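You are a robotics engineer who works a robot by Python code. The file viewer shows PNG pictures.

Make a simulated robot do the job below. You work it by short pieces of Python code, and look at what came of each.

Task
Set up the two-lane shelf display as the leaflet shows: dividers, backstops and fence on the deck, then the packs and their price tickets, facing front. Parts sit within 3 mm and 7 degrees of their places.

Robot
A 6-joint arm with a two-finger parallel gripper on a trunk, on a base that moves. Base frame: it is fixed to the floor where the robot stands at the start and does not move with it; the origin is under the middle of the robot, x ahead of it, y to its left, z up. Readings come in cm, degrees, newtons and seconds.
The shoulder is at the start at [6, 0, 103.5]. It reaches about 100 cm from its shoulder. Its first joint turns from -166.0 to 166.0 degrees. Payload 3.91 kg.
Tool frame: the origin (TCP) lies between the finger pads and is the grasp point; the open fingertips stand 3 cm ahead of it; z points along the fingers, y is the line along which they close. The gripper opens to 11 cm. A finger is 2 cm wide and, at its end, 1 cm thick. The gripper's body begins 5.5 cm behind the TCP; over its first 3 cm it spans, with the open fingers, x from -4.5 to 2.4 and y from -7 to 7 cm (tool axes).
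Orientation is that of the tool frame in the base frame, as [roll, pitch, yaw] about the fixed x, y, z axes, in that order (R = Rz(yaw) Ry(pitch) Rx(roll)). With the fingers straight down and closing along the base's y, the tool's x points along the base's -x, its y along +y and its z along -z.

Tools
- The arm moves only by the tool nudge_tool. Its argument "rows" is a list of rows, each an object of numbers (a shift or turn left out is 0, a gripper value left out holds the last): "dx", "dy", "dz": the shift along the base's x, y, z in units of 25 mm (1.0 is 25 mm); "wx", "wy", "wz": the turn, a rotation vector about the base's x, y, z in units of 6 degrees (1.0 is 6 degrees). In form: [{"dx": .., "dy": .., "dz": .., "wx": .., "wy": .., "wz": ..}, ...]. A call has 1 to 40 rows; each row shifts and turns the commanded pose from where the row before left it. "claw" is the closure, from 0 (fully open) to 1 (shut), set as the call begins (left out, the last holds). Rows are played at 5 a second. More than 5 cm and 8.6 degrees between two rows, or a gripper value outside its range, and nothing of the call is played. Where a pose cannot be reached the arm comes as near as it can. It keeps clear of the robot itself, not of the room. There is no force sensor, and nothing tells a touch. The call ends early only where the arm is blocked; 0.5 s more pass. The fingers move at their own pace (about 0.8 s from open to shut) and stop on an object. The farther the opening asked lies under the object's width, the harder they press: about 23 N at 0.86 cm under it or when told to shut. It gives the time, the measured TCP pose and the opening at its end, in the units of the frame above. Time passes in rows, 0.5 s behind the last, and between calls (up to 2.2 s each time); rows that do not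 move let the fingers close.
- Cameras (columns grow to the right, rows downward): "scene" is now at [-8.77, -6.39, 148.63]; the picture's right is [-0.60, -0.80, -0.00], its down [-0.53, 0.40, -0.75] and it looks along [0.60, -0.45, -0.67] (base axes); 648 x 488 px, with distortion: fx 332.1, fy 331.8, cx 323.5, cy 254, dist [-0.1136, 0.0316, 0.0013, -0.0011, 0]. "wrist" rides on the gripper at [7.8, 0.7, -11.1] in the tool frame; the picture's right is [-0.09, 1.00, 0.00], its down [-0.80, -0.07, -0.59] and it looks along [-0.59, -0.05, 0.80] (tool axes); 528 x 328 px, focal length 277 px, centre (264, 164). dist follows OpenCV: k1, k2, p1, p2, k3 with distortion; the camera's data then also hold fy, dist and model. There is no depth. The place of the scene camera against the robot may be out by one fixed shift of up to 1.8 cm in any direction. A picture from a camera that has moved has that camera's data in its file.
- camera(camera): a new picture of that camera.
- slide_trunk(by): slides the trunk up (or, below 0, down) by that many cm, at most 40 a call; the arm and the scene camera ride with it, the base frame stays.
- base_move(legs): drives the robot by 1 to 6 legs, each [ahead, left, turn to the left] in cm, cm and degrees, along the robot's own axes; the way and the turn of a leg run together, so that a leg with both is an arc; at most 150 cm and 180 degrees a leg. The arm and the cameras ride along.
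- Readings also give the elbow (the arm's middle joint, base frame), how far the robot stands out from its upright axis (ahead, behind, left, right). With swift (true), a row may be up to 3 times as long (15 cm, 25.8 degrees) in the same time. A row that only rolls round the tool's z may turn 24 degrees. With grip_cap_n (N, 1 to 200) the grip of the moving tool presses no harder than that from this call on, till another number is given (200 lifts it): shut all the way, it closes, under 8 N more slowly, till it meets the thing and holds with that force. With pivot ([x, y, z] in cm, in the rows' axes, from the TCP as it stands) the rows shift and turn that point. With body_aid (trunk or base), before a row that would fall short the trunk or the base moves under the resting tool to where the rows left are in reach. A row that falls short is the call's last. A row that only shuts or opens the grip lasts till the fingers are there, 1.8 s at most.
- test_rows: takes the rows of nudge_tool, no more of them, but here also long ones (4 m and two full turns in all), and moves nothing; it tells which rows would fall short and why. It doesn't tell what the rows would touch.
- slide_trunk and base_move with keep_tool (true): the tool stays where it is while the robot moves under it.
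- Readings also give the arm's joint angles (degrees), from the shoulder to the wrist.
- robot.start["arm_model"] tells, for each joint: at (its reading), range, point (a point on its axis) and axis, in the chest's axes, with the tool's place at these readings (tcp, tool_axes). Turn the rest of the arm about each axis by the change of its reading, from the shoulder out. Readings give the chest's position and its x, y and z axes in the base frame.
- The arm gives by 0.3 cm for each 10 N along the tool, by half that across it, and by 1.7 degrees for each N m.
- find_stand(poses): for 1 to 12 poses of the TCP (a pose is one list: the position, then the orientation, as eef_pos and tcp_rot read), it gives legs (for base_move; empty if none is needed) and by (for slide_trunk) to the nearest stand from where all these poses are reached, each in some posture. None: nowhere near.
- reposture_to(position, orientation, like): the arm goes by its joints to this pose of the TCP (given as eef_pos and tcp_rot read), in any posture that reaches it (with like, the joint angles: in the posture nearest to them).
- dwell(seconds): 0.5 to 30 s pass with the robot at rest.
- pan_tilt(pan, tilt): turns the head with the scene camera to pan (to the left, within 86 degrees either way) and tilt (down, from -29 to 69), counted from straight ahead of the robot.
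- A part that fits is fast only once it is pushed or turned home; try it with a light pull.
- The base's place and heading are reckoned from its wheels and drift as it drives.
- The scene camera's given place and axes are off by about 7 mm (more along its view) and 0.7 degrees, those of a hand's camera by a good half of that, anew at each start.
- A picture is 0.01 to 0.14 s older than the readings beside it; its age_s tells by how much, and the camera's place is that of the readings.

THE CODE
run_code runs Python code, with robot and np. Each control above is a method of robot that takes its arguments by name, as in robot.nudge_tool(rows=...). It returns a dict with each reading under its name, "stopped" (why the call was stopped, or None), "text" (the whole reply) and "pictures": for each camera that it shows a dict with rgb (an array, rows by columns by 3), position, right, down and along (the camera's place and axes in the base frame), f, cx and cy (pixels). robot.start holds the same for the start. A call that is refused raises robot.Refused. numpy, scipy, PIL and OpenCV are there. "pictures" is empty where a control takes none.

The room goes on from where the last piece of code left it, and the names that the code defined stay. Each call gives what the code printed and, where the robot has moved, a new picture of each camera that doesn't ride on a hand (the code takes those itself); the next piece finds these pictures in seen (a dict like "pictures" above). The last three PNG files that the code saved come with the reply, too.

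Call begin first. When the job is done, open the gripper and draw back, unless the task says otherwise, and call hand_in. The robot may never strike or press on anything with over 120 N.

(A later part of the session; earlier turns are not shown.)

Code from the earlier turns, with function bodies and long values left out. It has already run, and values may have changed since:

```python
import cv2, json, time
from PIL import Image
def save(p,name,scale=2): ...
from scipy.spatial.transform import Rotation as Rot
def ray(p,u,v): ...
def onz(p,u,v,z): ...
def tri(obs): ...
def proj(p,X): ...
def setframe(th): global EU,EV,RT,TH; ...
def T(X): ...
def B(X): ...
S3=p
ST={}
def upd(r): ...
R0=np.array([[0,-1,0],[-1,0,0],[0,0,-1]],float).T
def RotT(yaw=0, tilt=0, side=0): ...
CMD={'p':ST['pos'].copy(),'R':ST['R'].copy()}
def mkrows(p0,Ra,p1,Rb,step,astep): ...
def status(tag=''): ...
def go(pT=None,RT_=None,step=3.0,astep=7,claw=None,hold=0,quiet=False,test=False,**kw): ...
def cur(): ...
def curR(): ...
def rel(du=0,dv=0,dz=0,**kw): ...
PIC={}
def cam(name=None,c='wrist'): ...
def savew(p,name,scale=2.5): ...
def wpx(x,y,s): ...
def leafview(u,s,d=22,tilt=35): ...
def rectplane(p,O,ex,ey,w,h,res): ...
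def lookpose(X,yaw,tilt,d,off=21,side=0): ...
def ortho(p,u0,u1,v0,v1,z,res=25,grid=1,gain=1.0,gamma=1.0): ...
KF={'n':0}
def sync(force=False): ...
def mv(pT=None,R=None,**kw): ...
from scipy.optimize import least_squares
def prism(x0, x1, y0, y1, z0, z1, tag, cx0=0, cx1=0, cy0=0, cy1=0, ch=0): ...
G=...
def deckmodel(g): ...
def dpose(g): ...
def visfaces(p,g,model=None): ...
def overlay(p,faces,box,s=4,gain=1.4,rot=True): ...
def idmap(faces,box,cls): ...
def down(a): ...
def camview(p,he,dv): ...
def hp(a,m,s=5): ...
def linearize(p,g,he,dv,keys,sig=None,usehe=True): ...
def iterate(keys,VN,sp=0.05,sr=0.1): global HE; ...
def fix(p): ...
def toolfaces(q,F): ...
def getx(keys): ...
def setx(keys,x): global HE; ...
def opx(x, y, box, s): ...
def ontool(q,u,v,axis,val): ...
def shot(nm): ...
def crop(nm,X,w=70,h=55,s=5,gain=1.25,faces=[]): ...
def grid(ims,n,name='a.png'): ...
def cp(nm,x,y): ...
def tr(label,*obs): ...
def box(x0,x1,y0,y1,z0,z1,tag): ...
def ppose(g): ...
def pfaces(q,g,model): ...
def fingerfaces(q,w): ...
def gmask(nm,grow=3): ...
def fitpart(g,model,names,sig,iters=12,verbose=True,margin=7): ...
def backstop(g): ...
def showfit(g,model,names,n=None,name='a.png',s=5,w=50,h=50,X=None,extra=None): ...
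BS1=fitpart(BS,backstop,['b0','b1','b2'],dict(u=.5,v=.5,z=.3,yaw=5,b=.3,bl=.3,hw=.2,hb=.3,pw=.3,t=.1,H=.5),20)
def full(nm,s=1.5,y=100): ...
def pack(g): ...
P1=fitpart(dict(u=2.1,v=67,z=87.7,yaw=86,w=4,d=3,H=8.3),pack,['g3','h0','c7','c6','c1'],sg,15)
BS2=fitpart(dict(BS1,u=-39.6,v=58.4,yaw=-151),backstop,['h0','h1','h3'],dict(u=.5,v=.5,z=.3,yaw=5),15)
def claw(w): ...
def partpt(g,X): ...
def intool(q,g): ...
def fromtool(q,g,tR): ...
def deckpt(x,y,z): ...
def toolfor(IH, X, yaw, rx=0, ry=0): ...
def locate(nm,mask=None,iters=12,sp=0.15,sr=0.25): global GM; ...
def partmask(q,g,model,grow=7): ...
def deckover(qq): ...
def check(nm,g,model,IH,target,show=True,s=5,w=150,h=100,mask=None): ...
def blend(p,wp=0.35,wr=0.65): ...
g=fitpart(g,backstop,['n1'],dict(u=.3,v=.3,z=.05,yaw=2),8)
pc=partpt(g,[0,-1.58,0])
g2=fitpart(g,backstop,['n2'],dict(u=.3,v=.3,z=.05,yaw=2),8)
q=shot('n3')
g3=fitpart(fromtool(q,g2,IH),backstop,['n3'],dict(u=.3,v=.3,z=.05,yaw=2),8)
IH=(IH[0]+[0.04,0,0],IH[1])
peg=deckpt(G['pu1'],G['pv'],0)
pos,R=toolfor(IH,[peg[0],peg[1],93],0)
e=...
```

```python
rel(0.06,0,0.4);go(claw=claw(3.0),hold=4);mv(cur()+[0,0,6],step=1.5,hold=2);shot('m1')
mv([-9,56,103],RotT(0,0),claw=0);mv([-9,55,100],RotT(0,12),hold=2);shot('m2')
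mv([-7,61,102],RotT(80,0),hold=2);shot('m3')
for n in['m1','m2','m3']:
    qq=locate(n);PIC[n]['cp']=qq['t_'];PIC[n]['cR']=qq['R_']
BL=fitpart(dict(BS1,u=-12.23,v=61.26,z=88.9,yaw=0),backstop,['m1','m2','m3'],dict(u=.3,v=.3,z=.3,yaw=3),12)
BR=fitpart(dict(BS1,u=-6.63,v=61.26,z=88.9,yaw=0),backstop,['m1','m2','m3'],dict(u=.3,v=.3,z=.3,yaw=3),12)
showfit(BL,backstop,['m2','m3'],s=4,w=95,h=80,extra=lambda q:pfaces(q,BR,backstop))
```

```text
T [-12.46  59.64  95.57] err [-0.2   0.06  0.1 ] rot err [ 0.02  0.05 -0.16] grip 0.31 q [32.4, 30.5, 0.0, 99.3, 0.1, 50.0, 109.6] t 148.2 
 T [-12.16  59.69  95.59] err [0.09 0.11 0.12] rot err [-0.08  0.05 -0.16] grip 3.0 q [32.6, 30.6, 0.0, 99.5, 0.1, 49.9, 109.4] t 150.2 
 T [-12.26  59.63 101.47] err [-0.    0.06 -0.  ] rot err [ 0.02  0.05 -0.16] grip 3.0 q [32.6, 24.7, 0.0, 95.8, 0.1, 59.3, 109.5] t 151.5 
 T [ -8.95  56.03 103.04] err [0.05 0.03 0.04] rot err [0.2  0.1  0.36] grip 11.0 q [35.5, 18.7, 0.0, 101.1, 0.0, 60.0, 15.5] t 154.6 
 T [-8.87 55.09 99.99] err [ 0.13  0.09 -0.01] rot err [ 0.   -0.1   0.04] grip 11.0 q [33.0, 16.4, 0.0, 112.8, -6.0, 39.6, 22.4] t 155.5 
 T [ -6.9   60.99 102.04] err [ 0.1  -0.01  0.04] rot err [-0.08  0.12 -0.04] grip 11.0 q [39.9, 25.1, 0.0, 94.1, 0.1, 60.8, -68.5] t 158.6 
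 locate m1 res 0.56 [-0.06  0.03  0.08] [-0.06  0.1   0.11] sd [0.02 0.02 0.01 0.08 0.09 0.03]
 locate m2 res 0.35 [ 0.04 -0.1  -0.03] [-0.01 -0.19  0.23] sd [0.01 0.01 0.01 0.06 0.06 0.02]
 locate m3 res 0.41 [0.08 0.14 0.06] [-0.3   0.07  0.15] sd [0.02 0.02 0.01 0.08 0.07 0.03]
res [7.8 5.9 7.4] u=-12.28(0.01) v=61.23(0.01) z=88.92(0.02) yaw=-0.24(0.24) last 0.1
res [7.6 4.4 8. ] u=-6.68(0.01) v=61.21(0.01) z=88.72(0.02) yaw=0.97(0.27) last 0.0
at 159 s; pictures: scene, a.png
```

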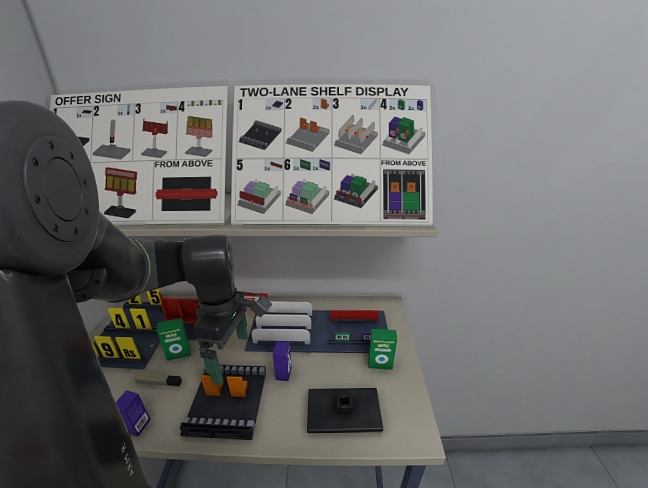

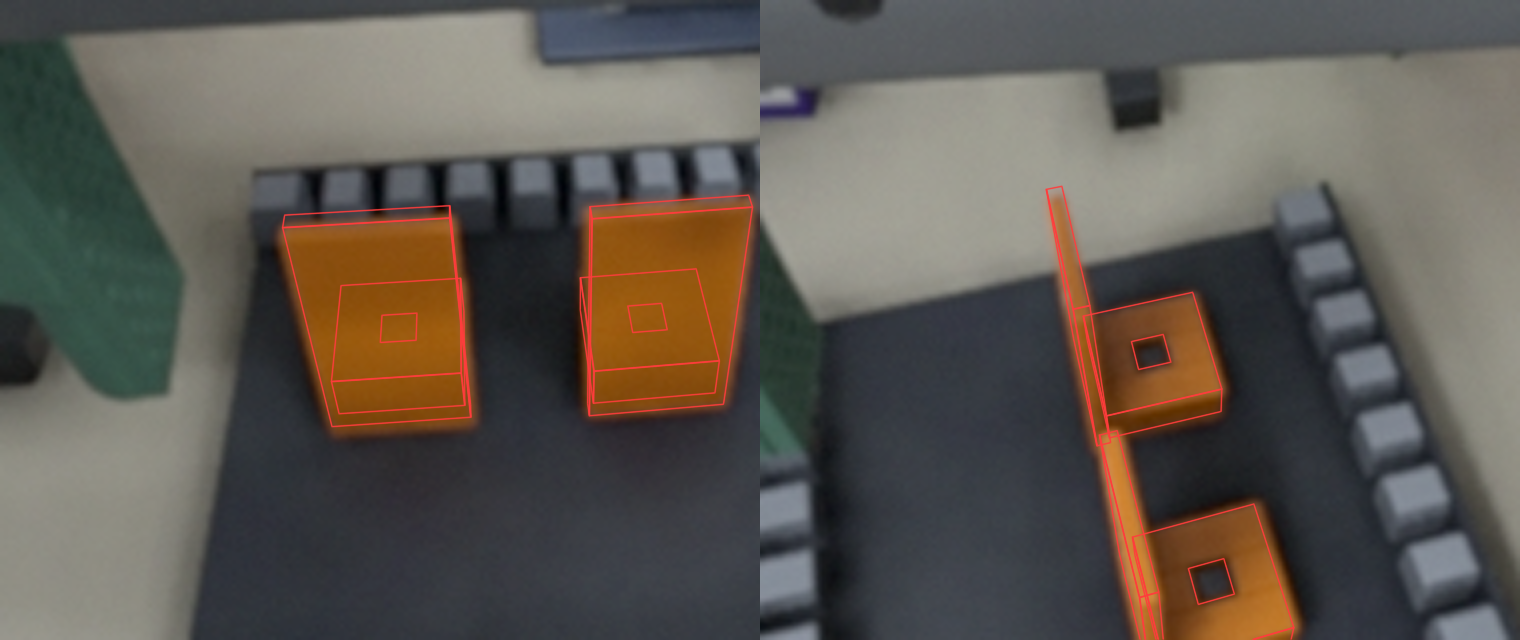

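```python
a=rectplane(fix(PIC['m2']),[-16,59.45,87.5],[1,0,0],[0,0,1],13,9,60)
mv([10,56,110],RotT(0,10));mv([22,60,116],RotT(0,72),hold=2);shot('l0')
mv([22,60,132],RotT(0,50),hold=2);shot('l1')
grid([full(n,3,110) for n in['l0','l1']],1);Image.fromarray(a).save('b.png')
```

```text
T [ 10.27  56.01 110.14] err [0.27 0.01 0.14] rot err [-0.    0.1   0.18] grip 11.0 q [64.8, 12.8, 0.0, 95.3, 2.6, 62.2, -14.7] t 161.5 
 T [ 21.95  60.28 116.17] err [-0.05  0.28  0.17] rot err [ 0.2  -0.06  0.07] grip 11.0 q [100.1, 14.5, 0.0, 97.0, 85.5, 46.0, -103.0] t 164.7 
 T [ 21.96  59.93 132.06] err [-0.04 -0.07  0.06] rot err [-0.1  -0.06 -0.11] grip 11.0 q [88.1, 6.9, 0.0, 72.1, 31.4, 61.2, -42.0] t 166.5
at 167 s; pictures: scene, a.png, b.png
```

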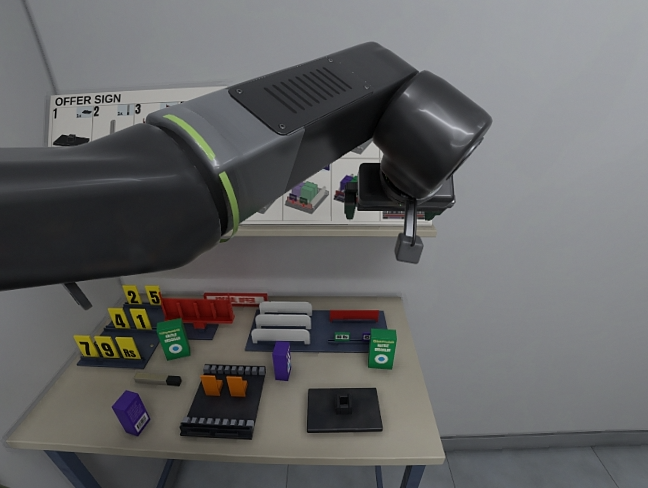

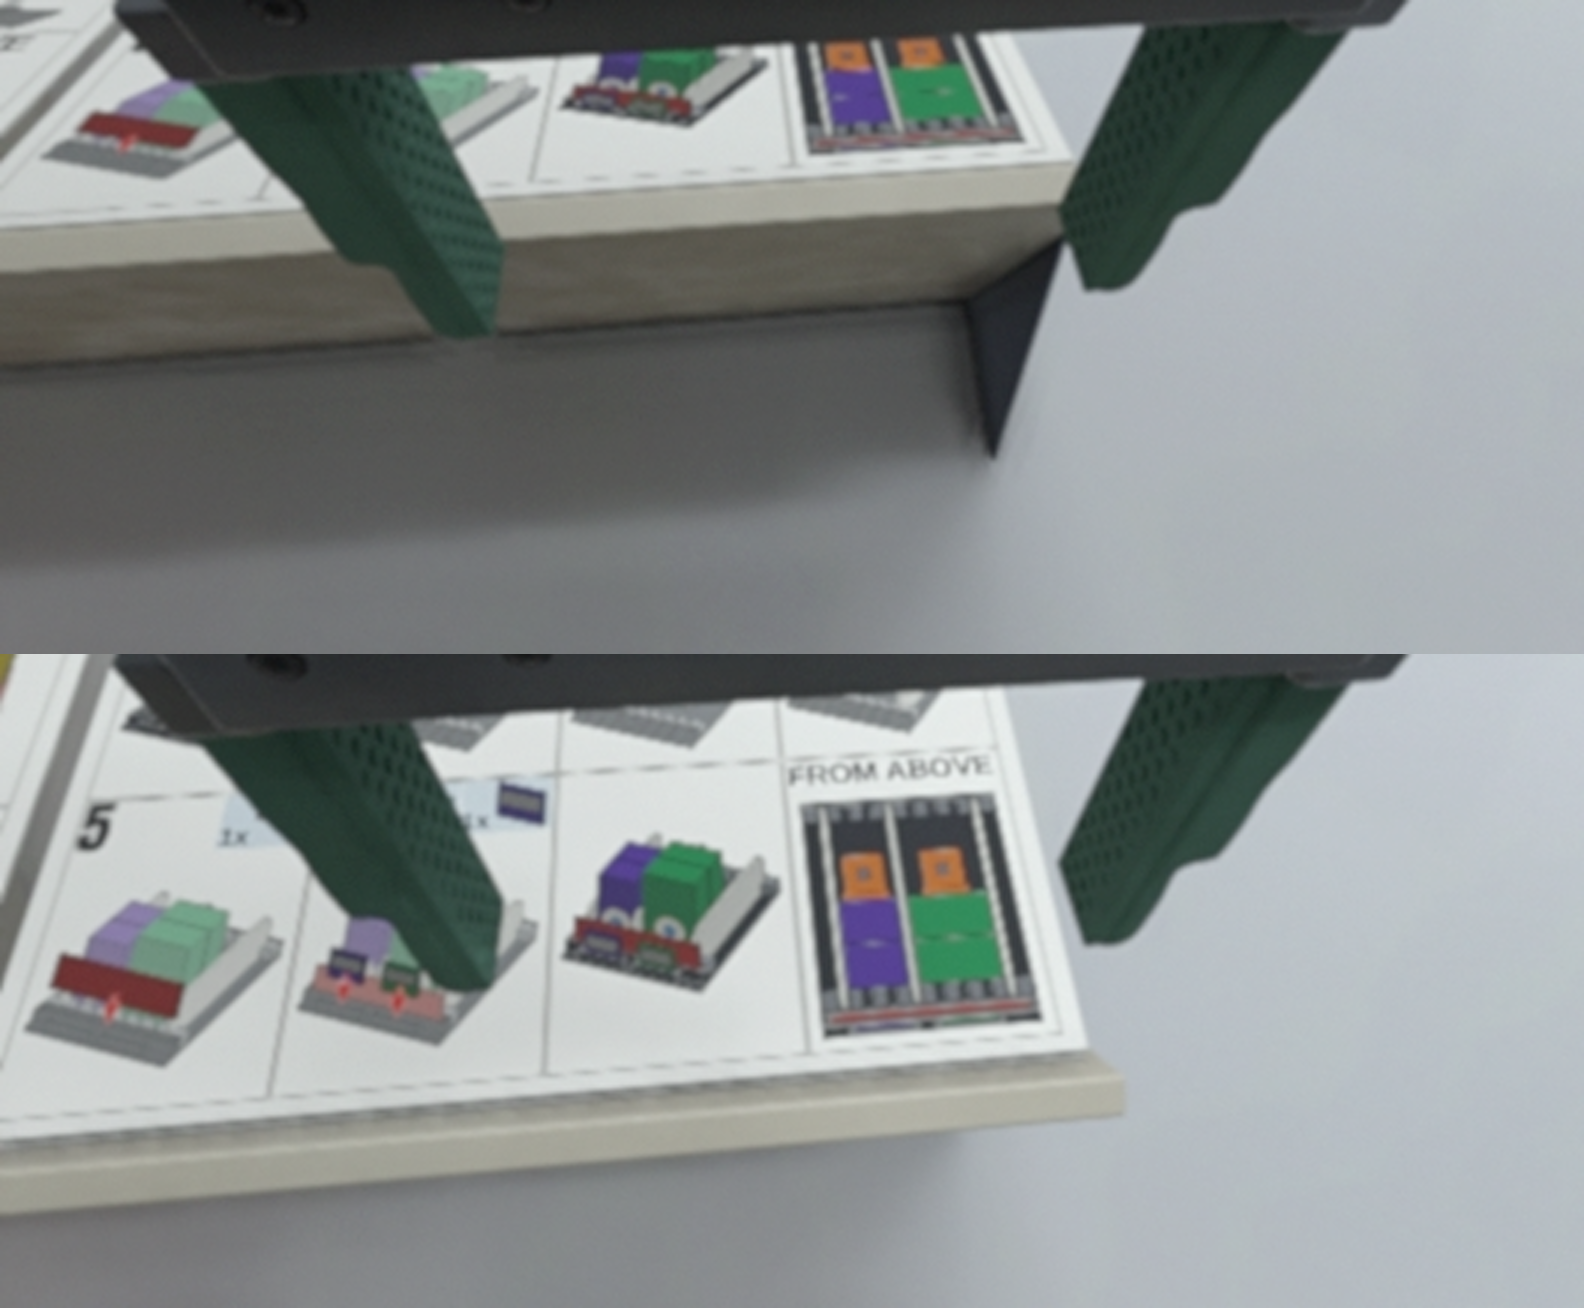

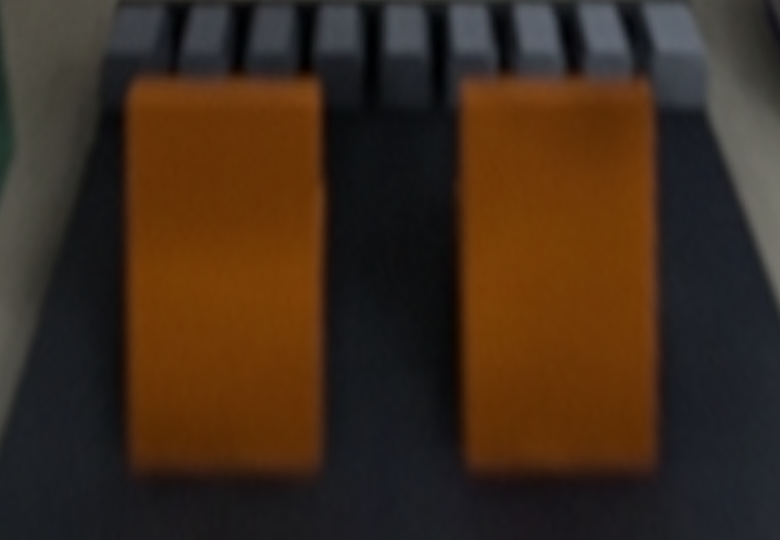

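```python
def plane(nm,a,b):
    o1,d1=ray(*cp(nm,*a));o2,d2=ray(*cp(nm,*b));n=T(np.cross(d1,d2));return n/np.linalg.norm(n),T(o1)
def line2(P1_,P2_,us):
    for u in us:
        A=np.array([P1_[0][1:],P2_[0][1:]]);b=np.array([P1_[0]@P1_[1]-P1_[0][0]*u,P2_[0]@P2_[1]-P2_[0][0]*u]);print(u,np.linalg.solve(A,b))
line2(plane('l0',(0,272),(1055,203)),plane('l1',(0,1215-654),(1125,1112-654)),[0,30])
line2(plane('l0',(0,230),(1070,162)),plane('l1',(0,1172-654),(1125,1080-654)),[0,30])
print(T(onz(*cp('l0',965,303),119.3)),T(onz(*cp('l0',1062,238),119.3)))
AM=robot.start['arm_model'];JI=[0,1,3,4,5,6]
def chest():
    r=ST['r'];return np.array(r['chest position'],float),np.array(r['chest axes'],float).T
def fk(q7,ch=None):
    c,Rc=ch or chest();M=np.eye(3);t=np.zeros(3);out=[]
    for i in range(7):
        if i!=2:
            a=np.array(AM['axis'][i]);p=np.array(AM['point'][i]);Rj=Rot.from_rotvec(a/np.linalg.norm(a)*np.radians(q7[i]-AM['at'][i])).as_matrix()
            t=t+M@(p-Rj@p);M=M@Rj
        out.append((Rc@M,c+Rc@t))
    Mf,tf=out[-1];return out,Mf@np.array(AM['tcp'])+tf,Mf@np.array(AM['tool_axes']).T
o_,p_,R_=fk(ST['r']['joint angles']);print(p_,ST['pos'],Rot.from_matrix(R_@ST['R'].T).as_rotvec(degrees=True))
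print([T(M@np.array(AM['point'][i])+t) for i,(M,t) in enumerate(o_)])
```

```text
0 [ 75.53 119.32]
30 [ 75.82 119.31]
0 [ 75.53 120.79]
30 [ 75.48 120.72]
[ 34.68 100.1  119.3 ] [ 34.71  82.04 119.3 ]
[ 20.17 -60.47 132.22] [ 20.16 -60.56 132.06] [-0.15 -0.07  0.02]
[array([-4.84, 17.72, 85.45]), array([ -4.83,  17.72, 103.45]), array([ -3.9 ,  18.96, 116.27]), array([ -4.7 ,  17.87, 146.74]), array([  2.63,  27.69, 144.04]), array([ 21.85,  44.14, 145.38]), array([ 21.87,  49.51, 140.89])]
at 167 s; pictures: none, as the robot has not moved
```

```python
def skel(q7,ch=None):
    o,p,R=fk(q7,ch);pt=lambda i,X:o[i][0]@np.array(X)+o[i][1]
    sh=pt(1,AM['point'][1]);el=pt(3,AM['point'][3]);f4=pt(4,AM['point'][4]);wr=pt(5,AM['point'][5])
    ax=o[3][0]@np.array(AM['axis'][4]);f0=f4+ax*((el-f4)@ax)
    return dict(sh=sh,el=el,f0=f0,f4=f4,wr=wr,tcp=p,R=R,a5=o[4][0]@np.array(AM['axis'][5]),a3=o[3][0]@np.array(AM['axis'][3]))
def drawsk(S,q7,ch,s=2.4):
    k=skel(q7,ch);im=cv2.resize(S['rgb'],None,fx=s,fy=s,interpolation=cv2.INTER_CUBIC)
    for X,r in[(k['el'],6),(k['f0'],5),(k['f4'],5),((k['f4']+k['wr'])/2,5),(k['wr'],5),(k['tcp'],1)]:
        c=proj(S,X)[0];d=(X-S['position'])@S['along']
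        if d>5:cv2.circle(im,tuple(int(x) for x in c*s),int(r*S['f']/d*s),(255,0,0),1,cv2.LINE_AA);cv2.circle(im,tuple(int(x) for x in c*s),3,(255,255,0),-1)
    return im
Image.fromarray(drawsk(S3,[59.7,13.6,0,80.5,0,86,-59.7],chest())[200:900]).save('a.png')
Image.fromarray(drawsk(seen['scene'],ST['r']['joint angles'],chest())[:800]).save('b.png')
k=skel([59.7,13.6,0,80.5,0,86,-59.7]);print({a:T(b) for a,b in k.items() if a!='R'})
```

```text
{'sh': array([ -4.83,  17.72, 103.45]), 'el': array([ -4.07,  22.9 , 146.42]), 'f0': array([ -4.11,  22.55, 141.44]), 'f4': array([ -2.45,  33.91, 140.62]), 'wr': array([  7.53,  57.13, 138.88]), 'tcp': array([  7.52,  57.11, 118.38]), 'a5': array([-0.99,  0.15,  0.  ]), 'a3': array([-0.99,  0.15,  0.  ])}
at 167 s; pictures: a.png, b.png
```

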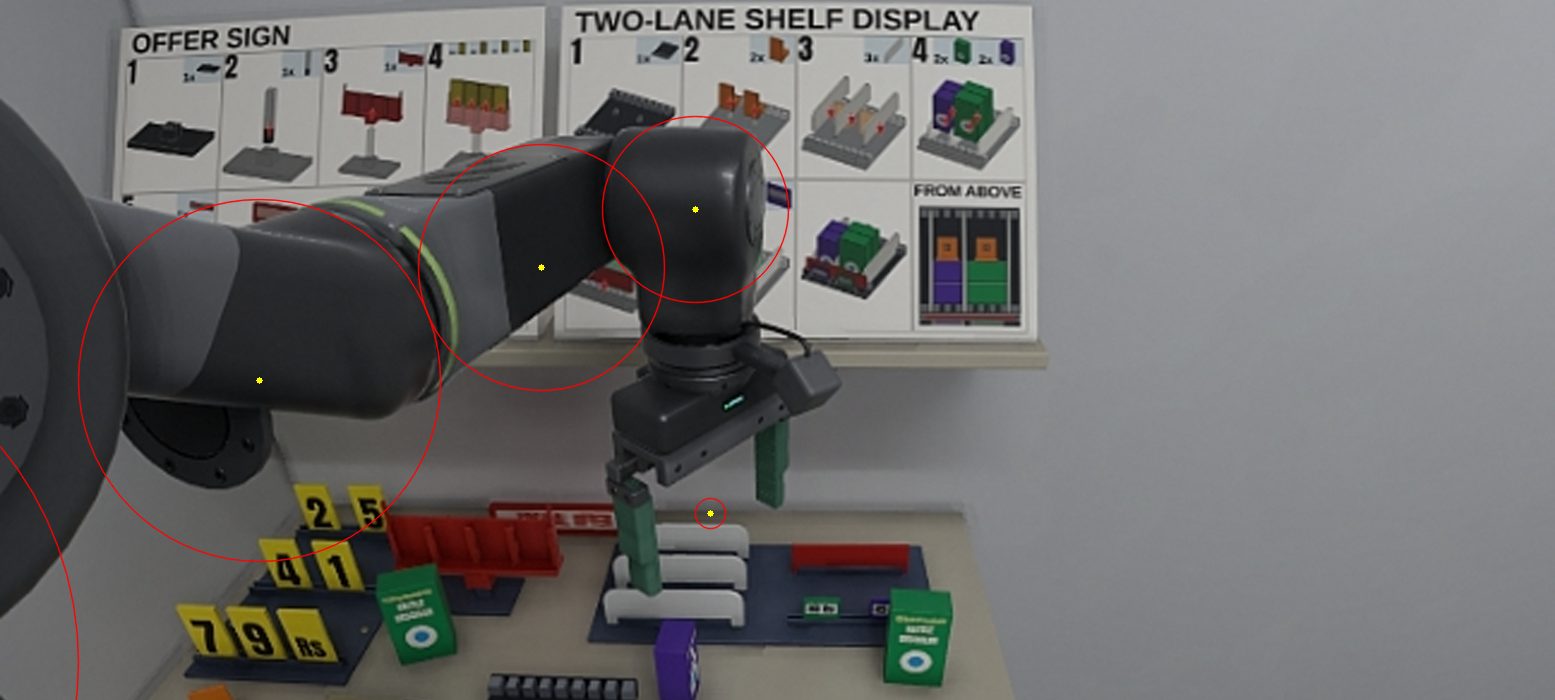

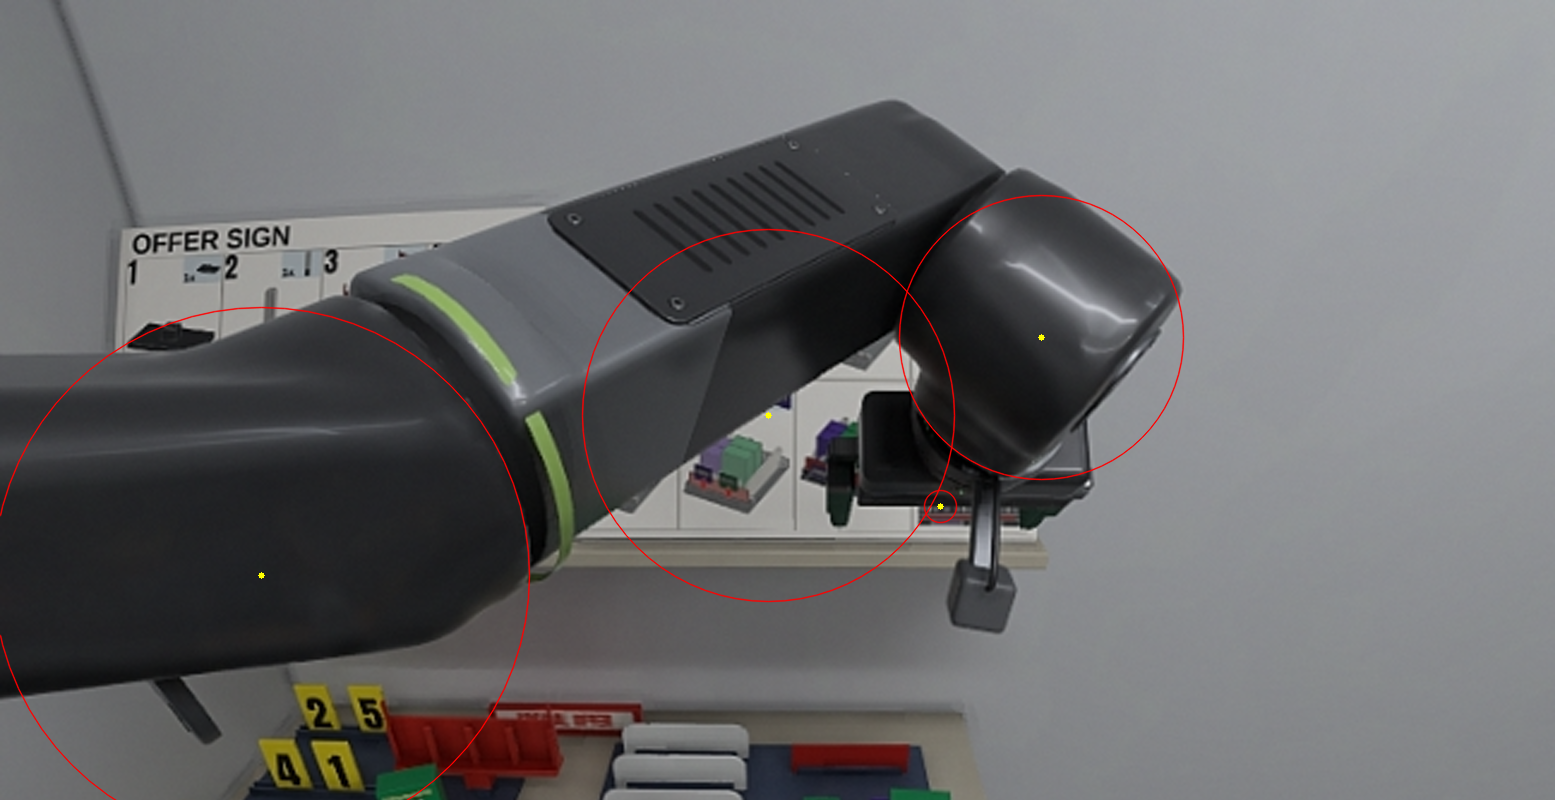

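```python
def ik(pT,R,q0,ch=None):
    p=B(pT);Rb=RT@R
    def f(x):
        q=np.insert(x,2,0);o,pp,RR=fk(q,ch);return np.r_[pp-p,20*Rot.from_matrix(RR@Rb.T).as_rotvec()]
    s=least_squares(f,np.delete(np.array(q0,float),2));return np.insert(s.x,2,0),np.linalg.norm(s.fun)
def armpts(q7,ch=None):
    k=skel(q7,ch);f5=k['wr']+6.5*k['a5'];ax=(f5-k['f0']);L=np.linalg.norm(ax);ax/=L;n=np.cross(ax,k['a5']);P=[]
    for s in np.linspace(0,L+4,30):
        for a,b in[(-3,-4),(-3,4),(3,-4),(3,4),(0,4.8),(0,-4.8),(4.8*(s<L-12),0),(-4.8*(s<L-12),0)]:P.append(k['f0']+ax*s+a*k['a5']+b*n)
    for th in np.linspace(0,6.28,24):
        for a,r in[(-4.2,3.8),(-3.5,4.4),(0,4.4),(3.5,4.4)]:P.append(k['wr']+a*k['a5']+r*(np.cos(th)*ax+np.sin(th)*n))
    for x in(-4.5,3.5):
        for y in(-7,7):
            for z in(-5.5,-12):P.append(k['tcp']+k['R']@[x,y,z])
    for d in np.vstack([np.eye(3),-np.eye(3)]):P.append(k['tcp']+k['R']@(np.array([8.5,.7,-12.5])+2.5*d));P.append(k['el']+7*d)
    return T(np.array(P))
def ledgeclear(q7,ch=None):
    P=armpts(q7,ch);dv=75.5-P[:,1];dz=119.3-P[:,2]
    # ledge plus the leaflet leaning back from it
    dv=dv+np.clip(P[:,2]-122.5,0,None)*0.6
    d=np.where((dv>0)&(dz>0),np.hypot(dv,dz),np.maximum(dv,dz));return d.min()
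c0,Rc0=chest()
for tz in(-10,-15,-20,-25):
    ch=(c0+[0,0,tz],Rc0)
    for th in(35,40,45):
        out=[]
        for X in([0,76.3,96.5],[0,85.5,96.5],[16,84.9,96]):
            q,e=ik(X,RotT(90,-th),[45,30,0,60,-30,80,-70],ch);out.append('%.1f e%.1f'%(ledgeclear(q,ch),e))
        qs=[]
        for u in(-14.6,-3.4):
            q2,e=ik([u,57.5,95],RotT(180,-th),[35,10,0,100,-10,40,-160],ch);qs.append(q2[[1,3,4,5,6]].round(0))
        print(tz,th,out,q.round(0),*qs)
```

```text
-10 35 ['0.4 e0.0', '0.4 e0.0', '0.9 e0.0'] [ 55.  56.   0.  47. -36.  78. -85.] [  11.  122.  -47.   21. -112.] [   8.  121.  -19.   17. -154.]
-10 40 ['1.5 e0.0', '1.5 e0.0', '2.0 e0.0'] [ 54.  56.   0.  49. -41.  77. -82.] [ 11. 127. -74.  16. -88.] [   8.  127.  -44.    7. -131.]
-10 45 ['2.7 e0.0', '2.7 e0.0', '3.2 e0.0'] [ 53.  56.   0.  51. -47.  77. -79.] [  11.  130. -111.   12.  -57.] [   8.  130.  -62.    0. -117.]
-15 35 ['0.4 e0.0', '0.4 e0.0', '0.9 e0.0'] [ 55.  54.   0.  42. -35.  83. -89.] [   6.  116.  -33.   32. -126.] [   3.  115.  -12.   28. -161.]
-15 40 ['1.5 e0.0', '1.5 e0.0', '2.0 e0.0'] [ 54.  54.   0.  44. -40.  82. -86.] [   5.  120.  -46.   26. -114.] [   2.  119.  -19.   21. -154.]
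-15 45 ['2.7 e0.0', '2.7 e0.0', '3.2 e0.0'] [ 53.  54.   0.  46. -46.  81. -83.] [  5. 125. -66.  20. -96.] [   2.  124.  -34.   12. -140.]
-20 35 ['0.4 e0.0', '0.4 e0.0', '0.9 e0.0'] [ 55.  53.   0.  35. -35.  89. -93.] [   2.  109.  -26.   41. -134.] [  -1.  109.  -10.   38. -164.]
-20 40 ['1.5 e0.0', '1.5 e0.0', '2.0 e0.0'] [ 54.  53.   0.  38. -40.  88. -91.] [   1.  113.  -35.   35. -126.] [  -2.  112.  -13.   31. -160.]
-20 45 ['2.7 e0.0', '2.7 e0.0', '3.1 e0.0'] [ 53.  53.   0.  41. -45.  86. -88.] [  -0.  118.  -46.   30. -115.] [  -3.  116.  -19.   24. -155.]
-25 35 ['0.4 e0.0', '0.4 e0.0', '0.9 e0.0'] [ 55.  54.   0.  26. -35.  96. -98.] [  -1.  102.  -23.   50. -139.] [  -4.  102.   -8.   47. -166.]
-25 40 ['1.5 e0.0', '1.5 e0.0', '2.0 e0.0'] [ 54.  54.   0.  29. -40.  94. -96.] [  -2.  106.  -29.   44. -133.] [  -5.  105.  -11.   41. -164.]
-25 45 ['2.7 e0.0', '2.6 e0.0', '3.2 e0.0'] [ 53.  53.   0.  33. -45.  92. -94.] [  -3.  110.  -37.   39. -126.] [  -7.  109.  -14.   34. -160.]
at 167 s; pictures: none, as the robot has not moved
```

```python
mv([5,56,128],RotT(0,5))
p0=ST['pos'].copy()
r=upd(robot.slide_trunk(by=-20));print(r['text'])
CMD['p']=CMD['p']+[0,0,-20];KF['n']=1;sync();status()
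mv([0,60,106],RotT(0,20),hold=2);shot('v0')
mv([-6,63,104],RotT(-30,20),hold=2);shot('v1')
mv([8,63,104],RotT(40,15),hold=2);shot('v2')
grid([full(n,3,110) for n in['v0','v1']],1);grid([full(n,3,110) for n in['v2']],1,'b.png')
```

```text
T [  5.04  56.12 128.07] err [0.04 0.12 0.07] rot err [ 0.4   0.1  -0.23] grip 11.0 q [56.7, 7.6, 0.0, 71.5, 0.6, 95.5, -5.0] t 169.1 
clock: 171.9
eef_pos: [30.82, -47.12, 108.1]
tcp_rot: [179.9, 5.4, 128.3]
grip_width: 11.0
joint angles: [56.7, 7.6, 0.0, 71.9, 0.6, 95.1, -5.1]
elbow: [15.15, -11.31, 127.2]
trunk travel left (down, up): [-25.0, 29.0]
robot x, y, heading: [9.14, -10.72, -0.1]
stands out: [31.4, 28.0, 28.0, 41.3]
chest position: [8.88, -10.8, 83.81]
chest axes: [[1.0, -0.002, 0.0001], [0.002, 1.0, 0.0008], [-0.0001, -0.0008, 1.0]]
head pan, tilt: [-50.0, 30.0]
 T [  5.25  56.06 108.1 ] err [0.12 0.02 0.05] rot err [ 0.18  0.05 -0.1 ] grip 11.0 q [56.7, 7.6, 0.0, 71.9, 0.6, 95.1, -5.1] t 171.9 
 T [ -0.06  59.87 106.07] err [-0.06 -0.13  0.07] rot err [0.   0.   0.06] grip 11.0 q [48.5, 4.7, 0.0, 80.2, -1.1, 75.1, 2.8] t 173.0 
 T [ -5.91  63.06 104.17] err [0.09 0.06 0.17] rot err [ 0.26 -0.15  0.06] grip 11.0 q [35.4, 10.5, 0.0, 79.9, -14.8, 75.7, 47.8] t 174.9 
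 T [  8.13  63.   104.12] err [ 0.13 -0.    0.12] rot err [-0.31 -0.26  0.26] grip 11.0 q [64.5, 16.4, 0.0, 67.6, 11.6, 87.2, -53.0] t 177.6
at 178 s; pictures: scene, a.png, b.png
```

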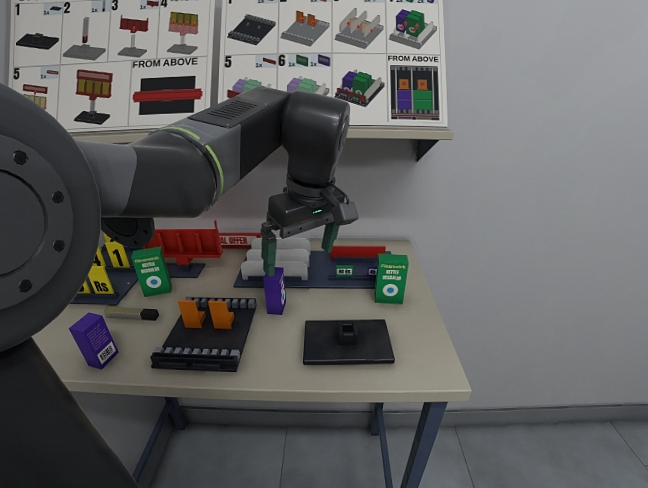

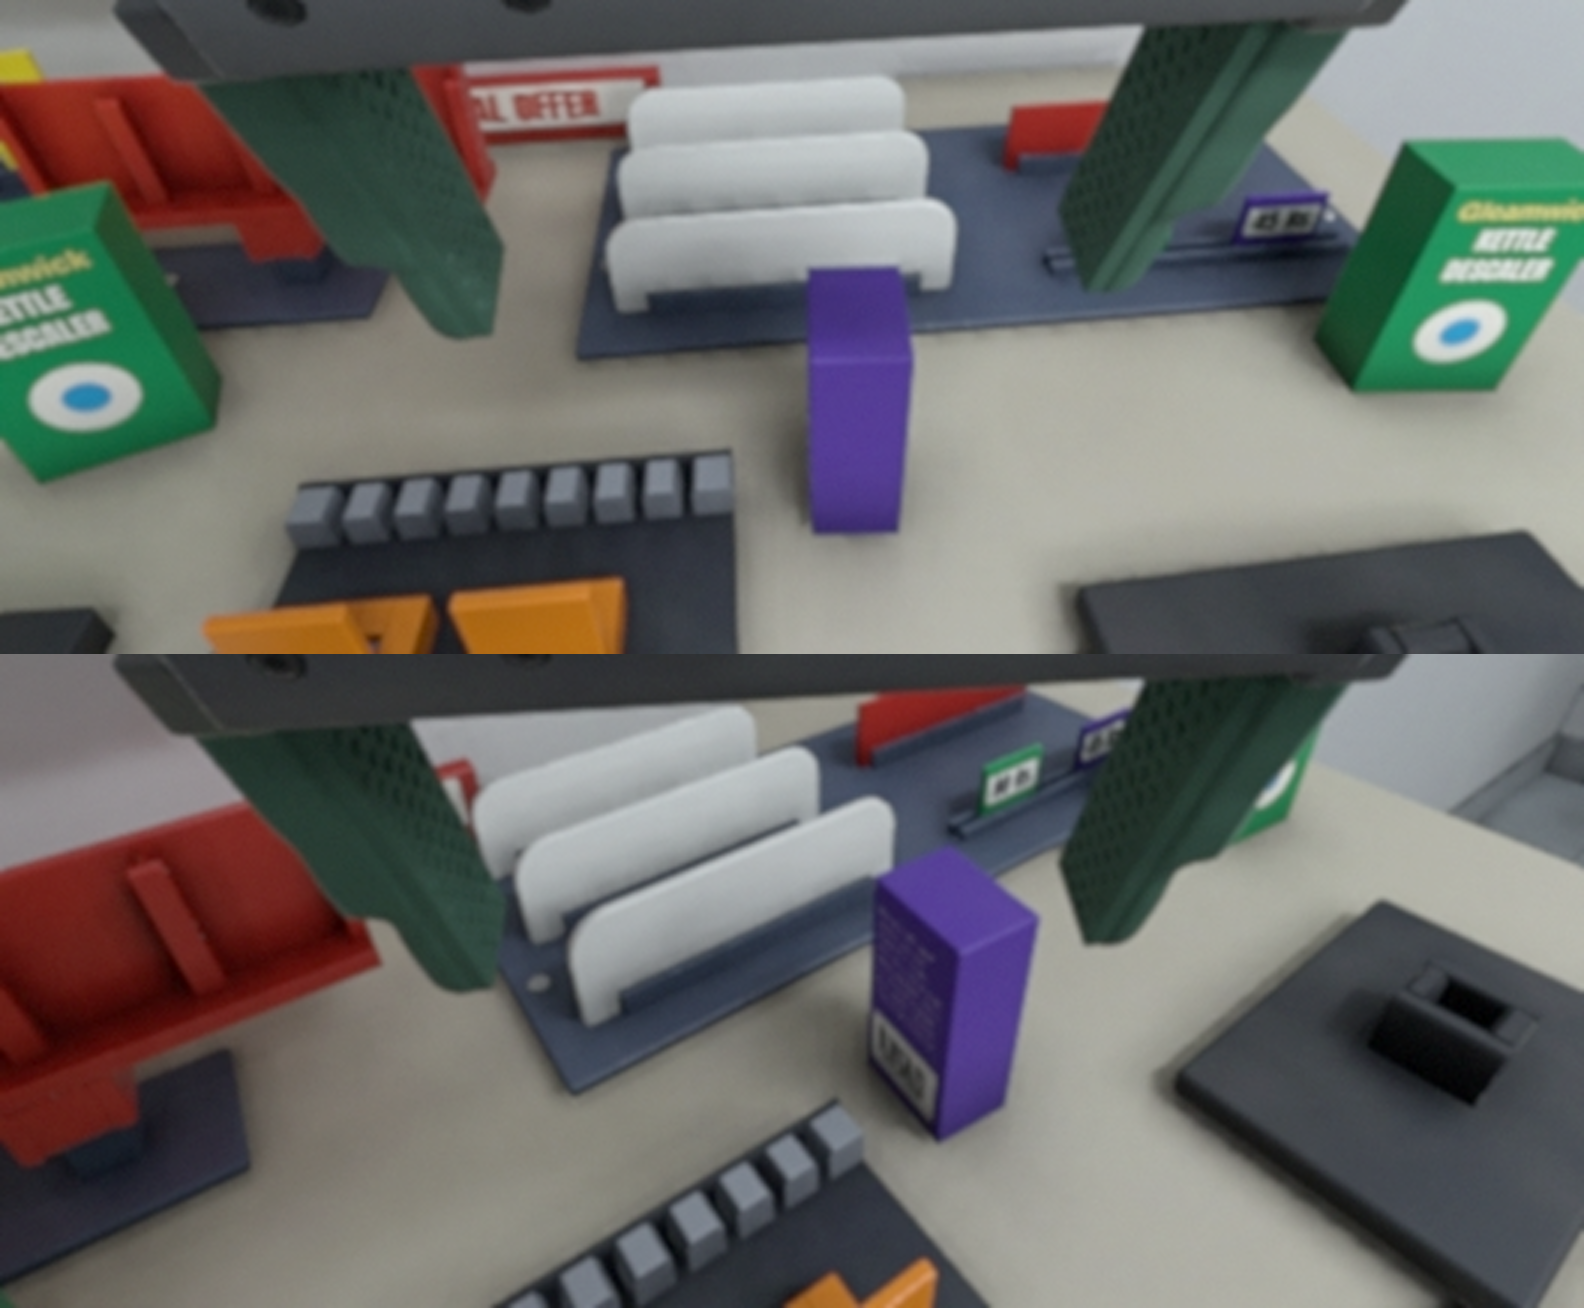

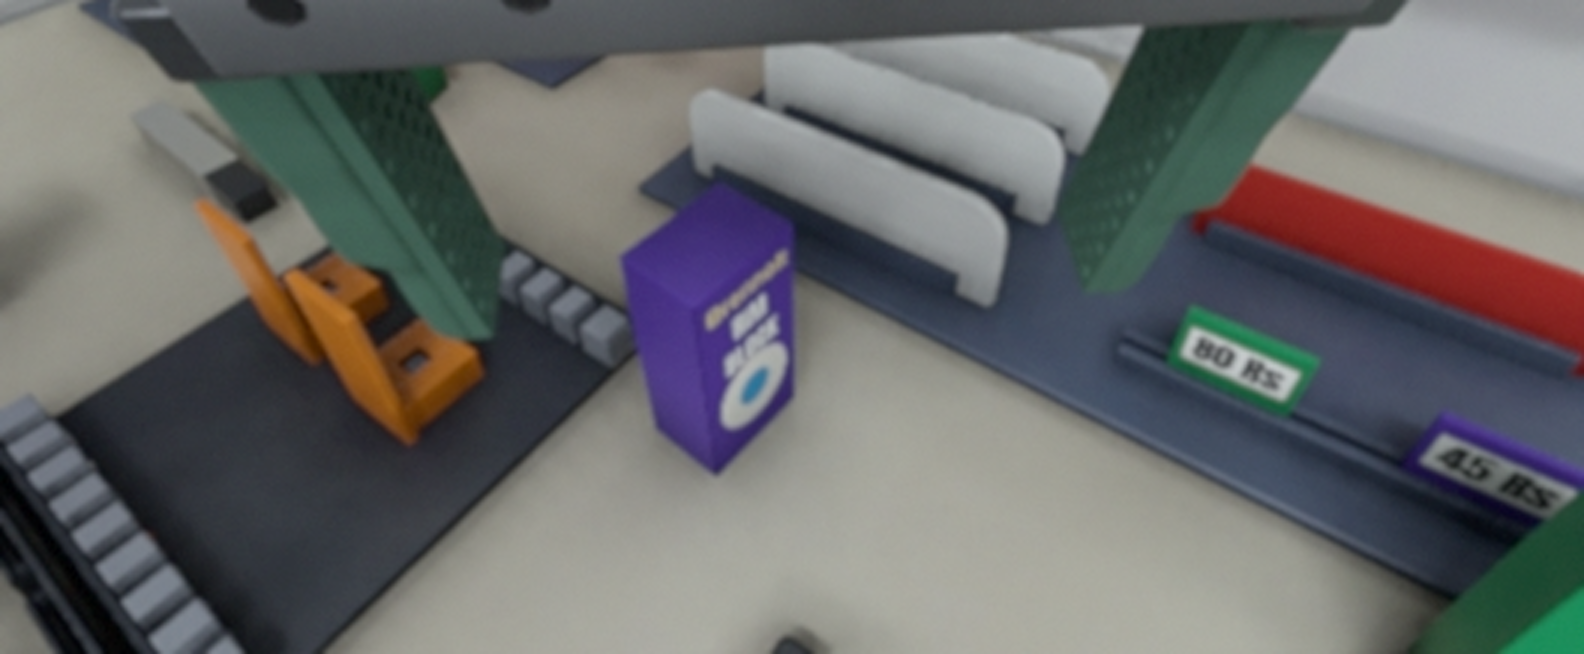

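```python
o=654
tr('d1 BL',('v0',617,311),('v1',587,1024-o),('v2',700,176))
tr('d1 BR',('v0',950,287),('v2',991,307),('g3',767,922-o))
tr('rail TL',('v0',647,293),('v1',620,992-o),('v2',713,166))
tr('rail TR',('v0',919,273),('v2',958,277),('g3',730,909-o))
tr('d2 BR',('v2',1047,224),('g2',549,627),('g1',0,0)) if 0 else tr('d2 BR',('v2',1047,224),('g2',549,627))
tr('d3 BR',('v2',1083,153),('g2',576,554))
tr('tray FL',('v0',577,356),('v1',575,1091-o),('v2',640,187))
tr('holder TR',('v0',460,65),('h0',0,0)) if 0 else None
def plate(L,Hh,t,r,tag,x=0,y=0,z=0):
    pts=[(-L/2,0),(L/2,0)]+[(L/2-r+r*np.cos(a),Hh-r+r*np.sin(a)) for a in np.linspace(0,np.pi/2,5)]+[(-L/2+r+r*np.cos(a),Hh-r+r*np.sin(a)) for a in np.linspace(np.pi/2,np.pi,5)]
    f=np.array([[x+a,y-t/2,z+b] for a,b in pts]);bk=f+[0,t,0];F=[(tag+'f',f),(tag+'b',bk[::-1])]
    for i in range(len(f)):
        j=(i+1)%len(f);F.append((tag+('t' if 2<i<10 else 'e'),np.array([f[j],f[i],bk[i],bk[j]])))
    return (np.array([[x-L/2,y-t/2,z],[x+L/2,y+t/2,z+Hh]]),F)
def rack(g,which=(0,1,2)):
    out=[]
    for i in which:
        y=g['y%d'%i];out.append(plate(g['L'],g['H'],g['t'],g['r'],'D%d'%i,g['x%d'%i],y))
        for s in(-1,1):
            a,b=sorted([y+s*(g['t']/2+.03),y+s*(g['t']/2+.03+g['rt'])]);out.append(box(g['xr']-g['rl'],g['xr']+g['rl'],a,b,0,g['rh'],'R'))
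    return out
```

```text
d1 BL [-6.7  76.06 88.22] [0.12 0.14 0.16]
d1 BR [  8.84  59.88 103.63] [5.95 3.83 3.85]
rail TL [-5.34 75.56 89.63] [0.03 0.06 0.04]
rail TR [  8.31  60.01 103.79] [6.01 3.8  3.94]
d2 BR [ 7.98 81.36 88.66] [0.05 0.05]
d3 BR [ 7.64 87.39 88.34] [0.28 0.28]
tray FL [-8.21 73.6  88.27] [0.06 0.03 0.07]
at 178 s; pictures: none, as the robot has not moved
```

```python
RK=dict(u=0,v=0,z=88.2,yaw=0,L=14.6,H=5.3,t=0.3,r=1.5,x0=0.6,x1=0.6,x2=0.6,y0=76.2,y1=81.5,y2=86.9,xr=0.6,rl=6,rt=0.4,rh=1.45)
def rackc(g):
    h=dict(g)
    for i in range(3):h['y%d'%i]=g['y%d'%i]-g['v']
    return rack(h)
RK['v']=81.0
for n in['v0','v1','v2','g3','g2','d1']:
    PIC[n]['mask']=partmask(fix(PIC[n]),P1,pack,9)
RK=fitpart(RK,rackc,['v0','v1','v2','g3','g2','d1'],dict(z=.3,yaw=2,L=.3,H=.5,r=.3,x0=.5,x1=.5,x2=.5,y0=.5,y1=.5,y2=.5,xr=.3,rl=.3,rh=.3),16)
showfit(RK,rackc,['v0','v1','v2','g2'],n=2,s=4,w=95,h=60)
```

```text
res [8.9 9.1 7.7 8.1 7.5 5.5] z=88.42(0.02) yaw=0.30(0.05) L=14.81(0.01) H=4.99(0.01) r=1.78(0.02) x0=0.56(0.01) x1=0.58(0.01) x2=0.69(0.01) y0=76.15(0.01) y1=81.79(0.01) y2=86.53(0.02) xr=0.52(0.01) rl=5.97(0.01) rh=0.94(0.01) last 0.9
at 178 s; pictures: a.png
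```

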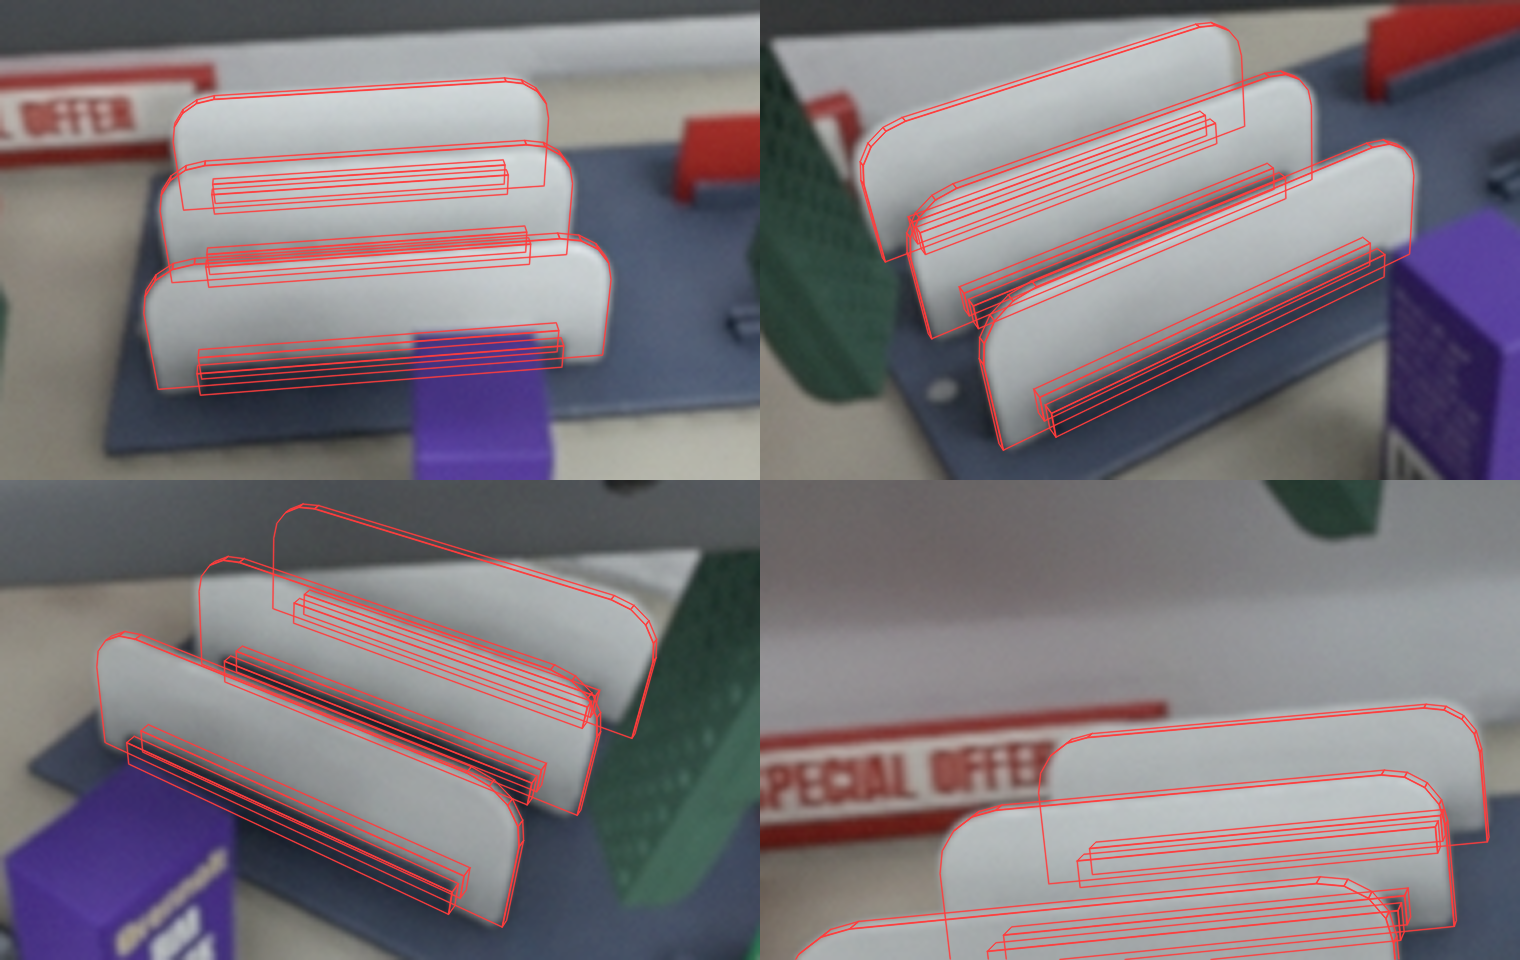

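```python
for n in['v0','v1','v2','g2','g3','h0','h1','h2','d2']:PIC[n]['box']=((0,0,528,218),3)
tr('holder BR',('v0',495,172),('v1',381,964-o),('h1',1508,858-o),('h0',962,68))
tr('header TR',('v0',659,69),('v1',470,763-o),('g2',335,462))
tr('holder rib top',('v0',110,100),('v1',147,862-o))
def ws(x,y): return wpx(x,y,3)
X,e=tri([(fix(PIC['v0']),*opx(460,65,(0,0,528,218),3)),(S3,578/2.5,737/2.5)]);print('holder post TR',T(X),e)
X,e=tri([(fix(PIC['v0']),*opx(0,85,(0,0,528,218),3)),(S3,405/2.5,746/2.5)]);print('holder TL?',T(X),e)
print(T(onz(S3,402/2.5,733/2.5,98)),T(onz(S3,578/2.5,737/2.5,98)))
```

```text
holder BR [-12.01  79.19  92.69] [1.04 0.47 0.29 0.33]
header TR [-5.35 92.28 91.8 ] [0.1  0.1  0.19]
holder rib top [-14.32  65.55 105.46] [0.15 0.15]
holder post TR [-15.19  89.16  94.19] [0.15 0.15]
holder TL? [-31.37  81.88  98.01] [0.04 0.04]
[-32.74  84.18  98.  ] [-13.16  84.2   98.  ]
at 178 s; pictures: none, as the robot has not moved
```

```python
mv([-5,62,107],RotT(20,20));mv([-12,62,106],RotT(5,30),hold=2);shot('r0')
mv([-2,64,107],RotT(35,20),hold=2);shot('r1')
grid([full(n,3,110) for n in['r0','r1']],1)
```

```text
T [ -5.02  61.94 107.12] err [-0.02 -0.06  0.12] rot err [ 0.03 -0.09 -0.07] grip 11.0 q [44.7, 7.4, 0.0, 74.9, 4.4, 78.2, -13.4] t 179.1 
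 T [-12.12  61.93 106.08] err [-0.12 -0.07  0.08] rot err [-0.21  0.07 -0.09] grip 11.0 q [30.1, 3.9, 0.0, 84.7, -9.1, 63.0, 18.5] t 180.2 
 T [ -1.96  63.88 107.13] err [ 0.04 -0.12  0.13] rot err [-0.11 -0.19  0.13] grip 11.0 q [52.0, 11.8, 0.0, 68.9, 11.5, 83.0, -35.6] t 181.8
at 182 s; pictures: scene, a.png
```

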